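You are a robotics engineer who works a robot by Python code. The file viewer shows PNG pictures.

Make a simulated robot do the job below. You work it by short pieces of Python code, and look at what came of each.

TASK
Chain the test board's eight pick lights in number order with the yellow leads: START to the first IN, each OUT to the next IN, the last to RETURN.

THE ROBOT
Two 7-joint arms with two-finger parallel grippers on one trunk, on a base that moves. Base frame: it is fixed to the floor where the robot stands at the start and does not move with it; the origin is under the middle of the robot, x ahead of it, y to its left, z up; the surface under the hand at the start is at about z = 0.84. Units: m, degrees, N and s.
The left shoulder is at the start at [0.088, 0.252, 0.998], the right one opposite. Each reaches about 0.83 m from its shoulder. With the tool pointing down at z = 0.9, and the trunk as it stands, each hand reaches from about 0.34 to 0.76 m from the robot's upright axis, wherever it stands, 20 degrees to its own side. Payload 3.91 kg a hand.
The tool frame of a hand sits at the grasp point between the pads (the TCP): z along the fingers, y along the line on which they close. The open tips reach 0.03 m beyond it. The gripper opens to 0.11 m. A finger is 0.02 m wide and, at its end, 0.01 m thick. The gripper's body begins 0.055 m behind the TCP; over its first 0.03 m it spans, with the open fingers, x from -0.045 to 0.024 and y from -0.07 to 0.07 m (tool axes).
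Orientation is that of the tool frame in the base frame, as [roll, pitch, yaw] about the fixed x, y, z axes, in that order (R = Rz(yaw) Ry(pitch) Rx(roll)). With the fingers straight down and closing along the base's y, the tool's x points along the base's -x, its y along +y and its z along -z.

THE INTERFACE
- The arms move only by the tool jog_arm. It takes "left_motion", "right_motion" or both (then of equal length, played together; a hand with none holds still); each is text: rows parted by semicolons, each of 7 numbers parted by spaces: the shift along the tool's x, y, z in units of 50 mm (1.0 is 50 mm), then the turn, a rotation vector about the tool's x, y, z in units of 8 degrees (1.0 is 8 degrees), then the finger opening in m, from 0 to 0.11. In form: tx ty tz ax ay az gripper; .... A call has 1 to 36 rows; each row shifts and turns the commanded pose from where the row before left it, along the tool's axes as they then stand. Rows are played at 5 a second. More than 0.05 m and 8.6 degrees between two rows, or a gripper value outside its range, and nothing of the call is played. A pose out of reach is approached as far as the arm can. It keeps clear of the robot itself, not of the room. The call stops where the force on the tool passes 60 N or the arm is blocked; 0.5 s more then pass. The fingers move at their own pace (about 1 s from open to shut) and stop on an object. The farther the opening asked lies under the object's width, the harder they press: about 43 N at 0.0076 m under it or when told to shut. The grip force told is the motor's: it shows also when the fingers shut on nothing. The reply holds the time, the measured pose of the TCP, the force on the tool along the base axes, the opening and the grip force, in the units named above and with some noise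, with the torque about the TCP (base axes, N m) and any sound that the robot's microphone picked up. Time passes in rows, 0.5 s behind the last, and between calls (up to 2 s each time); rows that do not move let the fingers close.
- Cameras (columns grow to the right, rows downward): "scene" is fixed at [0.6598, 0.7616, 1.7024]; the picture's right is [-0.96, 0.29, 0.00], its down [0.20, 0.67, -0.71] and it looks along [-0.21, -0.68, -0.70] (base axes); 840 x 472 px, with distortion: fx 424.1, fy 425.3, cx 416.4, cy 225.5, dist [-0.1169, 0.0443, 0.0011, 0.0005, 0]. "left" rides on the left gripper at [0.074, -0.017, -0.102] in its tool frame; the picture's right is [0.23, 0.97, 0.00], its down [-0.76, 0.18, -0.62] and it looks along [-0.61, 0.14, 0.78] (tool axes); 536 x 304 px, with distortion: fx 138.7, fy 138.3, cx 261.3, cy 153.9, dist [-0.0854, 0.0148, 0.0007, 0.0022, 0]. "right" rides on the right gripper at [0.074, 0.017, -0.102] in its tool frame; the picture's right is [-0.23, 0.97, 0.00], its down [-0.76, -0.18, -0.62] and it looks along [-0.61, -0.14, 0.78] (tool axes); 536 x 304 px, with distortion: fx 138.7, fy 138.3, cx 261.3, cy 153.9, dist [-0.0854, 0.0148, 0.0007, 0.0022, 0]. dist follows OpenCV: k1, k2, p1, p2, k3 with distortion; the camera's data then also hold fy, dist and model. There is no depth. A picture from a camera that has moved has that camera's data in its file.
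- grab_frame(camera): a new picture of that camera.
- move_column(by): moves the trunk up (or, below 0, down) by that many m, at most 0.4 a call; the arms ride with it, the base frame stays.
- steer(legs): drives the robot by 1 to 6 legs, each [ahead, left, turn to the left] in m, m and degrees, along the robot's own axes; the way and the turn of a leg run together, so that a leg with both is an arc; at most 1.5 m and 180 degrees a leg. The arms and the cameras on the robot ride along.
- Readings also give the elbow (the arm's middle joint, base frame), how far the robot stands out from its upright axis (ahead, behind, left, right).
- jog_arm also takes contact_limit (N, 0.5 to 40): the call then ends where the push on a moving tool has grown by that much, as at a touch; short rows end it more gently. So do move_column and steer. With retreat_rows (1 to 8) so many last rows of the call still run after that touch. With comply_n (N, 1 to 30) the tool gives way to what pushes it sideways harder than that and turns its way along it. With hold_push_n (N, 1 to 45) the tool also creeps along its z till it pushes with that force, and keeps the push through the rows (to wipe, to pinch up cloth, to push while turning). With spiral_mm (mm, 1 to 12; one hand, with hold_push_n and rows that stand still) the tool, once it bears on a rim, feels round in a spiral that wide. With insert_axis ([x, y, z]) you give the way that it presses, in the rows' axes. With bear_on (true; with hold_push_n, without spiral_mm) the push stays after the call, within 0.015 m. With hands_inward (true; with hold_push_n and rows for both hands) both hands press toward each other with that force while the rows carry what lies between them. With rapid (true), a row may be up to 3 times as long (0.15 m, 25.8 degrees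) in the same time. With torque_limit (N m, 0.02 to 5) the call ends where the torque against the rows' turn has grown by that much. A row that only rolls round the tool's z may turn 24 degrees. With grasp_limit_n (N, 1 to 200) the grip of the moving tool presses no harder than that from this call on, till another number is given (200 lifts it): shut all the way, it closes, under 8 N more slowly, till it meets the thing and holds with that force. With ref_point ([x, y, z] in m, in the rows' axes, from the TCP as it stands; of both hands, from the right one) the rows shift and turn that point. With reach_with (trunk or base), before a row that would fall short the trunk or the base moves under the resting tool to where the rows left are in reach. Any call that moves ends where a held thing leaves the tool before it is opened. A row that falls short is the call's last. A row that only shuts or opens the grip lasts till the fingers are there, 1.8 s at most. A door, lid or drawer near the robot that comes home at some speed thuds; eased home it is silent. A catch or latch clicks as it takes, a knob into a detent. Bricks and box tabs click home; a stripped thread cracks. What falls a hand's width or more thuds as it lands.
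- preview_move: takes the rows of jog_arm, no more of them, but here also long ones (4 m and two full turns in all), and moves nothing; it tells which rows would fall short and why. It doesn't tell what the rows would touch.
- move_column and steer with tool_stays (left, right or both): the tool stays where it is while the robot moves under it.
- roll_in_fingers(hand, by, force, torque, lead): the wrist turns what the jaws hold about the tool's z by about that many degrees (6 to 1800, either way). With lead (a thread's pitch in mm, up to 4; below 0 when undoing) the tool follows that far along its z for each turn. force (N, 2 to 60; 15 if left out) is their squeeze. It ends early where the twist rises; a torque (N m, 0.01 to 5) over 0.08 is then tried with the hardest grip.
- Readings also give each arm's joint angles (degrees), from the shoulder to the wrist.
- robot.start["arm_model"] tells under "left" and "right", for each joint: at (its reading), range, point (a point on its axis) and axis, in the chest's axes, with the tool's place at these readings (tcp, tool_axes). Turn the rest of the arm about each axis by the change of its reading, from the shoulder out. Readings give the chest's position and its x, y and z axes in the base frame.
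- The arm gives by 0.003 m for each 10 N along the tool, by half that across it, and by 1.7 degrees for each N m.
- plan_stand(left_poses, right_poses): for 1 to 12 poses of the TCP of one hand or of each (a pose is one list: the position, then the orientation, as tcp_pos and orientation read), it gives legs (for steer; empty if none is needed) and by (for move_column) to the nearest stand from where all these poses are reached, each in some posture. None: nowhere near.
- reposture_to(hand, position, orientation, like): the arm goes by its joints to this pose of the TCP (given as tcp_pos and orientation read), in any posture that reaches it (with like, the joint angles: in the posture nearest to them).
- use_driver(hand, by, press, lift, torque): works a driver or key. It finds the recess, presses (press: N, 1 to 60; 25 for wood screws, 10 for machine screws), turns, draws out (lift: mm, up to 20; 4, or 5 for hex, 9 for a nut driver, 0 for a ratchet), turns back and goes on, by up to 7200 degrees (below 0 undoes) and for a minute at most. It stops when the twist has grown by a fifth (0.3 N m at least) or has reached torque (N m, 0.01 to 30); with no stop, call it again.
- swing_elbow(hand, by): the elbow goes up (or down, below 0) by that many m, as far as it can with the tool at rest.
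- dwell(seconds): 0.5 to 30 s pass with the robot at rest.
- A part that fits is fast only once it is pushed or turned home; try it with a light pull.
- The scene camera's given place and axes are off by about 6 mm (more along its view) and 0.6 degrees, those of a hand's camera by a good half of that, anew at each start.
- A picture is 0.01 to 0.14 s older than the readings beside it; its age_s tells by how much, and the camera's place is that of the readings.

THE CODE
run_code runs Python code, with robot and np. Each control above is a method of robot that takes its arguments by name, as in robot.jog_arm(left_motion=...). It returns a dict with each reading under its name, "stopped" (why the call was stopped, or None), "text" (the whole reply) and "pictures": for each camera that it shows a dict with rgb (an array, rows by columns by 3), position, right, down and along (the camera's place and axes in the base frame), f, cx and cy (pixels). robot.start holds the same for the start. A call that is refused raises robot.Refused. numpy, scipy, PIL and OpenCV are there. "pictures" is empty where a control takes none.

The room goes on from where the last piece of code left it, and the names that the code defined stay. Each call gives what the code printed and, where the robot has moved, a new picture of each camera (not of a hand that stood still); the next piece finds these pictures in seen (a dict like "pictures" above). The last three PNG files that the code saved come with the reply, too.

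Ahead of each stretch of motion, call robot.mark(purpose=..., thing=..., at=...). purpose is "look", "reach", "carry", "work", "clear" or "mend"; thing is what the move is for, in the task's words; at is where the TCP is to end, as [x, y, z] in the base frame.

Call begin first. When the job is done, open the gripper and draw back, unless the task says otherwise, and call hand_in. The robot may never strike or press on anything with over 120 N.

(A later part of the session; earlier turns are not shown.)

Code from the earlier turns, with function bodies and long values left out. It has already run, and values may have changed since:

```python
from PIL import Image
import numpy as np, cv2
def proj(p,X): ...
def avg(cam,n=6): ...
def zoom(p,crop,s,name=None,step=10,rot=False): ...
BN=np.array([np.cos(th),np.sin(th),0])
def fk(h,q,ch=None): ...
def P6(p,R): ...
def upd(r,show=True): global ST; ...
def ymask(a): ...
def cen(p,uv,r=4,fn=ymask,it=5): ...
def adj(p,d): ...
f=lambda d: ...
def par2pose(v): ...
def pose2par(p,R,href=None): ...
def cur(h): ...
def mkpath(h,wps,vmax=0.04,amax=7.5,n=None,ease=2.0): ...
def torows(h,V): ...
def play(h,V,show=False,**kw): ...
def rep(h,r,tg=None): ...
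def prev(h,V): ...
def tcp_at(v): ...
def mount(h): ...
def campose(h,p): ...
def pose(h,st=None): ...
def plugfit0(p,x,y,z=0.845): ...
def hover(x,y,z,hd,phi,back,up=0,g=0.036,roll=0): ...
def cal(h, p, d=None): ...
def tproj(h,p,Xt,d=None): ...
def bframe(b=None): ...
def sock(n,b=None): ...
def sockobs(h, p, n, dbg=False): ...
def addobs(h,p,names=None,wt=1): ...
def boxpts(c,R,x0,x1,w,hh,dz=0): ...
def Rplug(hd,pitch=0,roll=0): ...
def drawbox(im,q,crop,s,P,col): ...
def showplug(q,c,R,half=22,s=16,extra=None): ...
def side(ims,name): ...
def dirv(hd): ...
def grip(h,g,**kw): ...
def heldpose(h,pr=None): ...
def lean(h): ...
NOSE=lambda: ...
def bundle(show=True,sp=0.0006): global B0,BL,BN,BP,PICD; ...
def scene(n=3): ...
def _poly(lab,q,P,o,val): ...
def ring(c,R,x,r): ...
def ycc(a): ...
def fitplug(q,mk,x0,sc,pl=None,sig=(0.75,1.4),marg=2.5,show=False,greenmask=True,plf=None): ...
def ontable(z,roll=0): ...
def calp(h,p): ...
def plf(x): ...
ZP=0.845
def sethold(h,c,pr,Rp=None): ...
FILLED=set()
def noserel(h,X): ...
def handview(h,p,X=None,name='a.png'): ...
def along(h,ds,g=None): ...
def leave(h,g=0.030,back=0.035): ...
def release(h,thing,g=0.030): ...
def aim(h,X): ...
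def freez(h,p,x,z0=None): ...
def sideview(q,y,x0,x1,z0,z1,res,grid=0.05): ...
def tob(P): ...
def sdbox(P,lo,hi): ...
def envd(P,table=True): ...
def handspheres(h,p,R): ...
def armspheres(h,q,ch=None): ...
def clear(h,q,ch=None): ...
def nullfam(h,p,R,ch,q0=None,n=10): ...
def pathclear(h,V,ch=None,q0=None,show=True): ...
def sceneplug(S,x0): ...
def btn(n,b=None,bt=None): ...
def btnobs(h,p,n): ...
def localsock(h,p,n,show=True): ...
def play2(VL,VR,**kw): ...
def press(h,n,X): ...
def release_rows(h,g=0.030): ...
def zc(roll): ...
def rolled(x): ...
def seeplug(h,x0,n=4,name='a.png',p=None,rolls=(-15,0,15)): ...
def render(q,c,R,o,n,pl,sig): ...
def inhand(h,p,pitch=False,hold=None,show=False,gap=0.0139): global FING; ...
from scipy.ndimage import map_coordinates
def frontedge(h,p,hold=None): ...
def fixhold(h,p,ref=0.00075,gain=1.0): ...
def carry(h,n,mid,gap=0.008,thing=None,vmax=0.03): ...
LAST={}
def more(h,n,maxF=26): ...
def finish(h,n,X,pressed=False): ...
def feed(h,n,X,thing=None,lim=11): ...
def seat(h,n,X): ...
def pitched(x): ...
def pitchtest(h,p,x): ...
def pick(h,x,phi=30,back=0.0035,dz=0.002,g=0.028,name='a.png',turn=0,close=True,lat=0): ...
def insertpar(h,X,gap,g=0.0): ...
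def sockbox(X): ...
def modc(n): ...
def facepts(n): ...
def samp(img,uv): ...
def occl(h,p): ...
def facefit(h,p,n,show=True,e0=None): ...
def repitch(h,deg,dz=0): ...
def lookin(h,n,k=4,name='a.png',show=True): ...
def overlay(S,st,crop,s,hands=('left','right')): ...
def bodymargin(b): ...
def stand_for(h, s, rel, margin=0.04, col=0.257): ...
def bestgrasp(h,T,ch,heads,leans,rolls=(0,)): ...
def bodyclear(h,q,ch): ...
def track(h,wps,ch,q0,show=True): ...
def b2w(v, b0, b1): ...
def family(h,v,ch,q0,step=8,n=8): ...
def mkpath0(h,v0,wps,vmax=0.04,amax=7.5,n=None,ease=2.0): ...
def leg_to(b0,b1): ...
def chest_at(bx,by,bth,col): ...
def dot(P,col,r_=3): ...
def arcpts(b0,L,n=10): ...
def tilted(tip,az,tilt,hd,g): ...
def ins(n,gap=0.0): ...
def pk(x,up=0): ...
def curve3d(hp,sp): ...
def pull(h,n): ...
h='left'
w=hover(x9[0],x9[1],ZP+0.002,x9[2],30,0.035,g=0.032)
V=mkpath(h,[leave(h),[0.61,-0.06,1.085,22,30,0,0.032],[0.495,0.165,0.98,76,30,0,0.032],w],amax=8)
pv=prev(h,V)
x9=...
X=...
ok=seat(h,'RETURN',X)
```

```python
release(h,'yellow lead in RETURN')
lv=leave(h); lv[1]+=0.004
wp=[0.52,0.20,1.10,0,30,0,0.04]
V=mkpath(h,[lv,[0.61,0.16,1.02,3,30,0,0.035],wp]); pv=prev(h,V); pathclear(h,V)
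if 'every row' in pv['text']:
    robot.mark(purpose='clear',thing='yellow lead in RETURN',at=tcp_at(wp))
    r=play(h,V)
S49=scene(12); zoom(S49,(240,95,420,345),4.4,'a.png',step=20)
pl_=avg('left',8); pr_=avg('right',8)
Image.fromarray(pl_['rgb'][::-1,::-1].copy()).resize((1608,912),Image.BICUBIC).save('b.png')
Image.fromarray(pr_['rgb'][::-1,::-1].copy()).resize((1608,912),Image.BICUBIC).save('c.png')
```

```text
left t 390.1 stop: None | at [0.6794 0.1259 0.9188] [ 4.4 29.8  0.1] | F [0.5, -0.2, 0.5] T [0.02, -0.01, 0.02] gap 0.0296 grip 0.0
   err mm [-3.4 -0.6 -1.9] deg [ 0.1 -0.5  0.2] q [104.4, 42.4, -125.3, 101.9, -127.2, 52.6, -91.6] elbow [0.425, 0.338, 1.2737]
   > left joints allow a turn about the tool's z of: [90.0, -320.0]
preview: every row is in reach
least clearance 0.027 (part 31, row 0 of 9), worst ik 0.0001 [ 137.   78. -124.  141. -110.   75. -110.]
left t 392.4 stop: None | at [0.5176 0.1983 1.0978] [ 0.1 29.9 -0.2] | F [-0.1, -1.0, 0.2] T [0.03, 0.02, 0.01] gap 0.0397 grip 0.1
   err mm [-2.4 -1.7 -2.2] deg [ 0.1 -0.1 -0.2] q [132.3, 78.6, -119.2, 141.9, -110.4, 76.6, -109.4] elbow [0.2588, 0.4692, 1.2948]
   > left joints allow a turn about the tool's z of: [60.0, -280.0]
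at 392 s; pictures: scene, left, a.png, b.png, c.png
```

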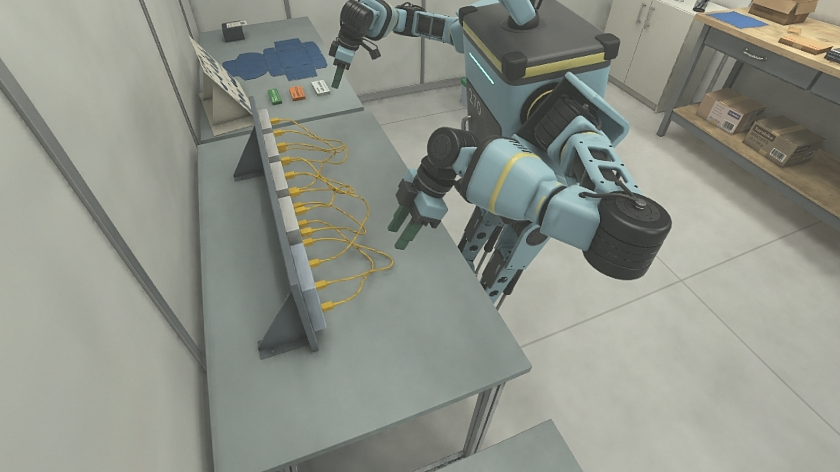

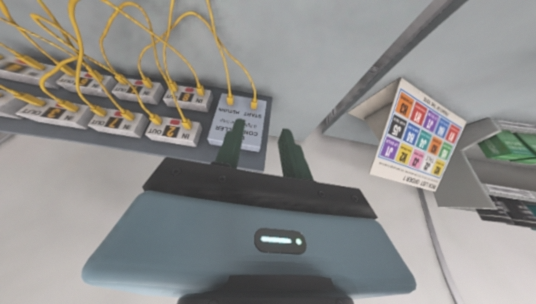

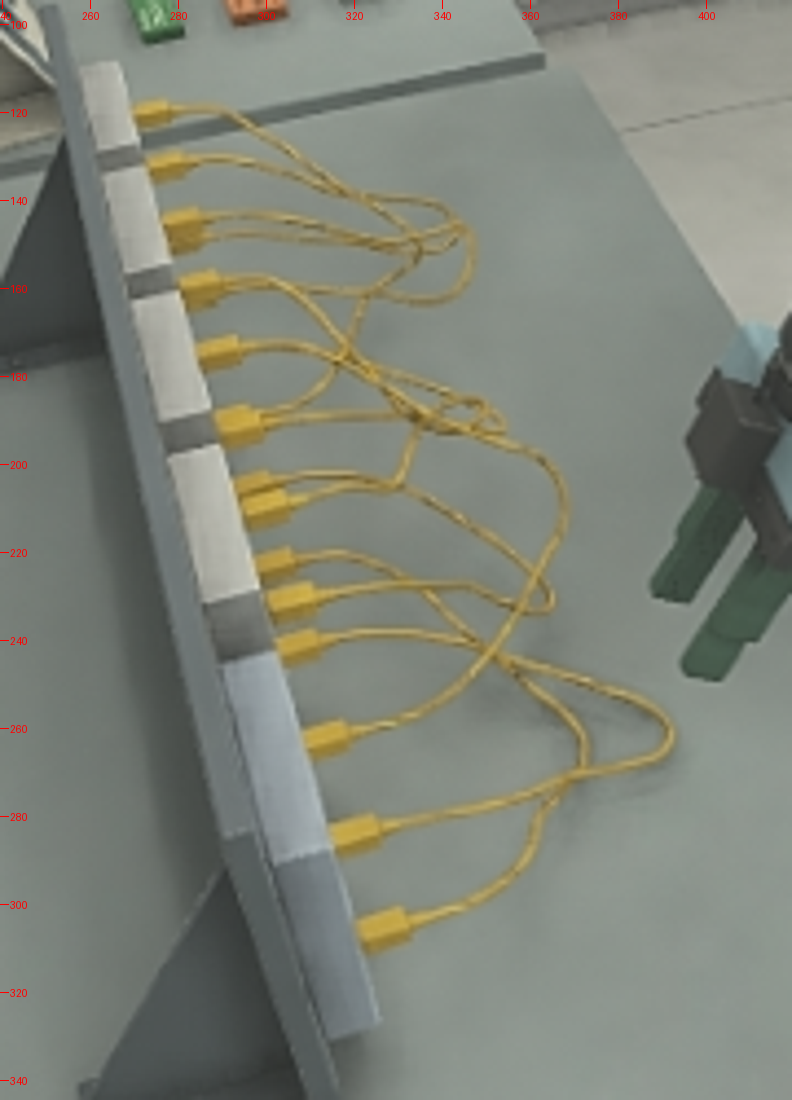

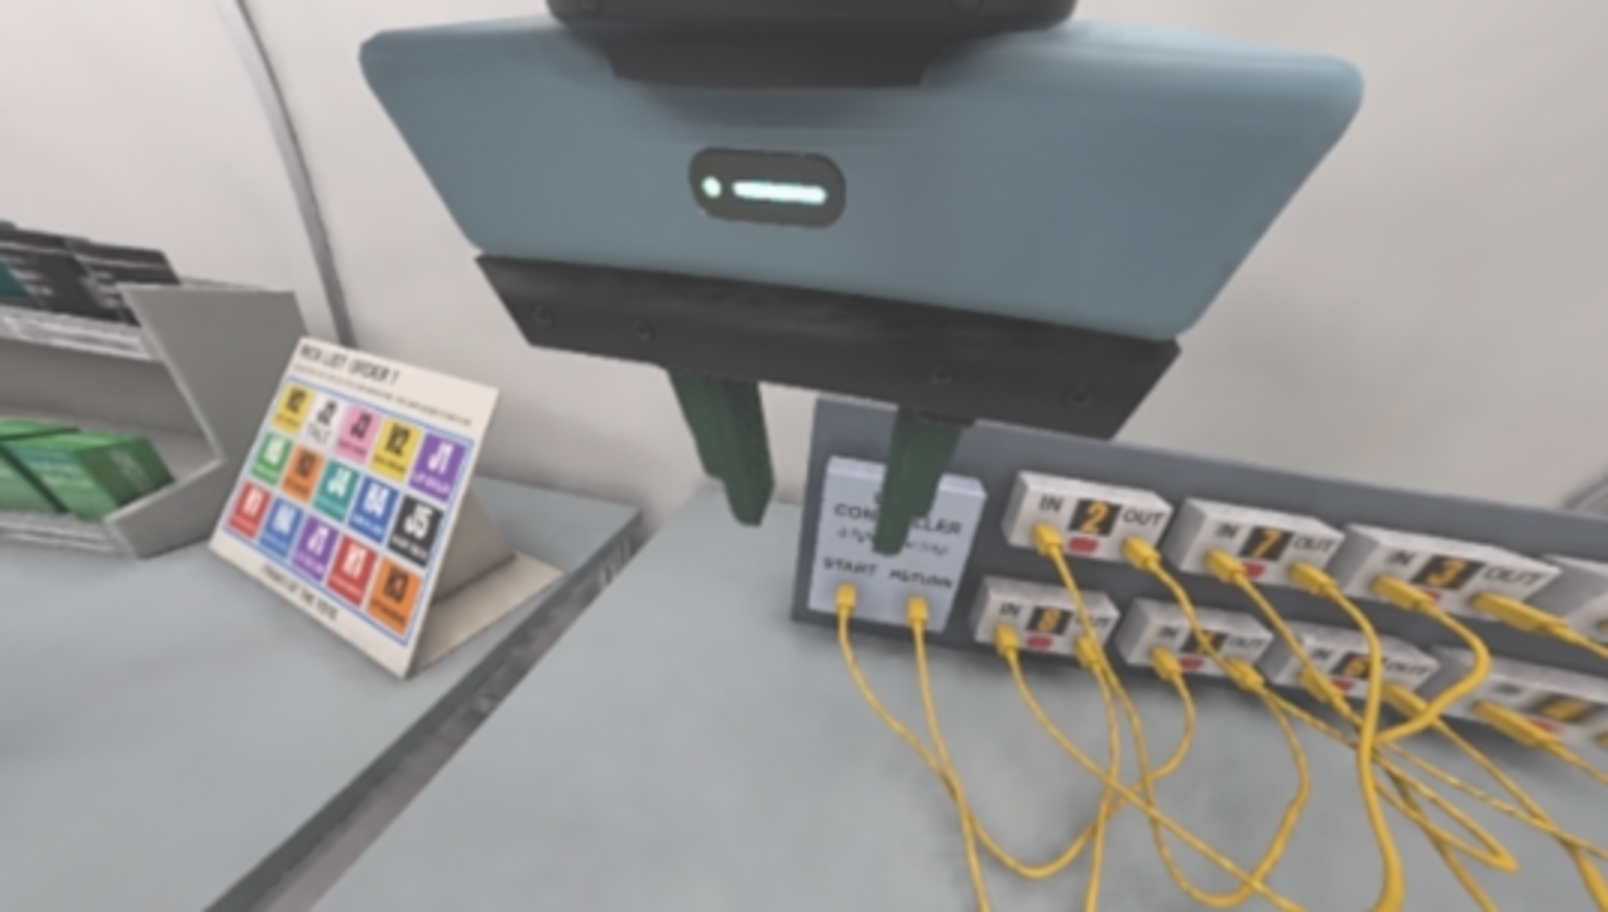

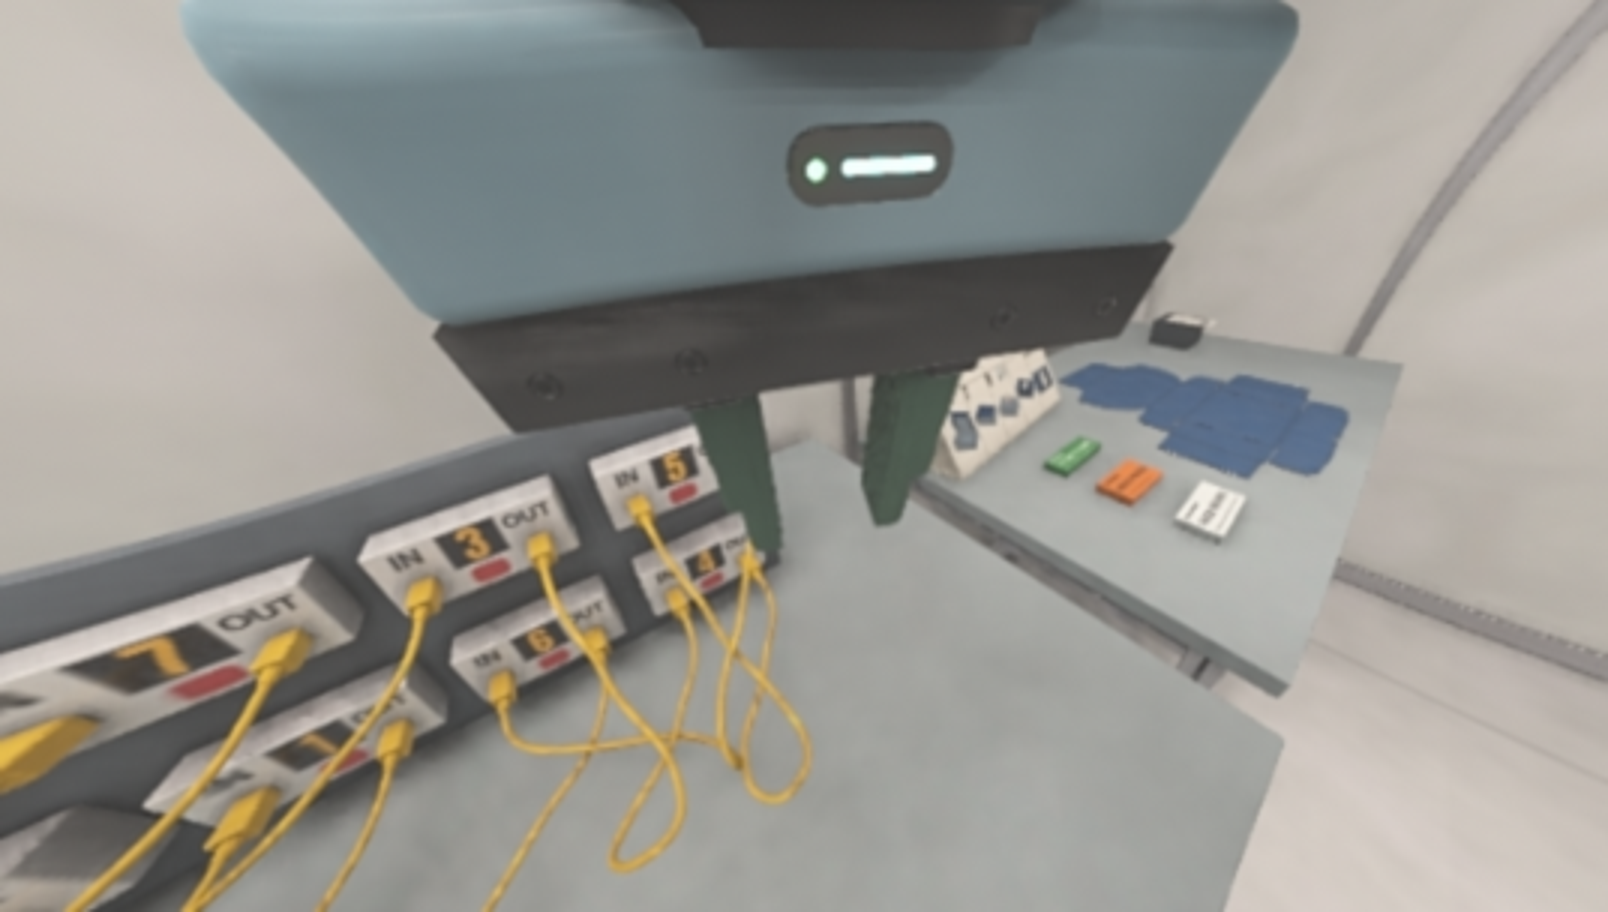

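```python
f=S49['fl']; m=(f[...,0]-f[...,2])/(f[...,0]+f[...,2]+40)
names=['START','1IN','1OUT','2IN','2OUT','3IN','3OUT','4IN','4OUT','5IN','5OUT','6IN','6OUT','7IN','7OUT','8IN','8OUT','RETURN']
ds=np.arange(-0.012,0.02,0.0002)
for n in names:
    uv=proj(S49,sock(n)-ds[:,None]*BN); pr=map_coordinates(m,[uv[:,1],uv[:,0]],order=1)
    t=(pr[:15].mean()+pr[-30:].mean())/2; i=np.where(pr>t)[0].min()
    print(n,'yellow begins %.1f mm out from the face'%(ds[i]*1000))
side([zoom(S49,(258,108,308,215),9,step=10),zoom(S49,(284,200,344,318),8,step=10)],'a.png')
```

```text
START yellow begins 0.2 mm out from the face
1IN yellow begins 2.8 mm out from the face
1OUT yellow begins 3.0 mm out from the face
2IN yellow begins 0.8 mm out from the face
2OUT yellow begins 1.4 mm out from the face
3IN yellow begins 1.2 mm out from the face
3OUT yellow begins 2.6 mm out from the face
4IN yellow begins 4.0 mm out from the face
4OUT yellow begins 4.8 mm out from the face
5IN yellow begins 3.0 mm out from the face
5OUT yellow begins 3.4 mm out from the face
6IN yellow begins 3.2 mm out from the face
6OUT yellow begins 3.6 mm out from the face
7IN yellow begins 1.0 mm out from the face
7OUT yellow begins 1.6 mm out from the face
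8IN yellow begins 1.6 mm out from the face
8OUT yellow begins 1.4 mm out from the face
RETURN yellow begins 1.6 mm out from the face
at 392 s; pictures: a.png
```

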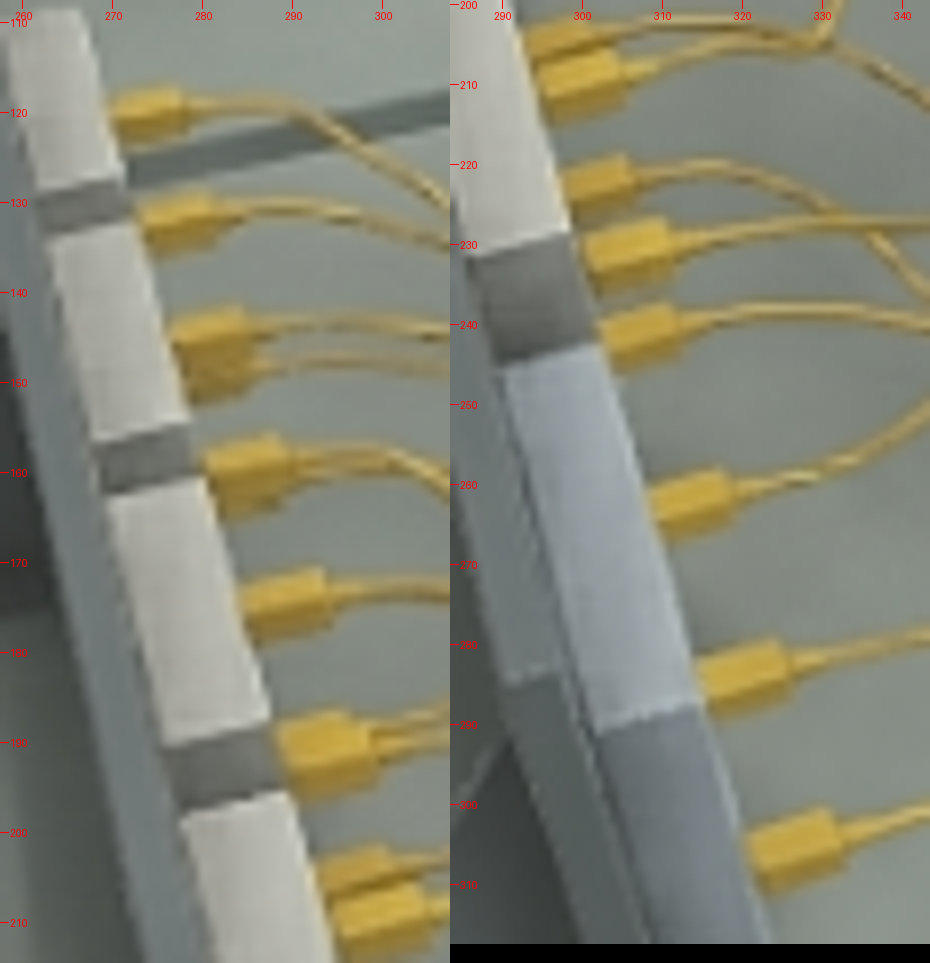

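Request:
hand_in()

```text
Handed in.
```

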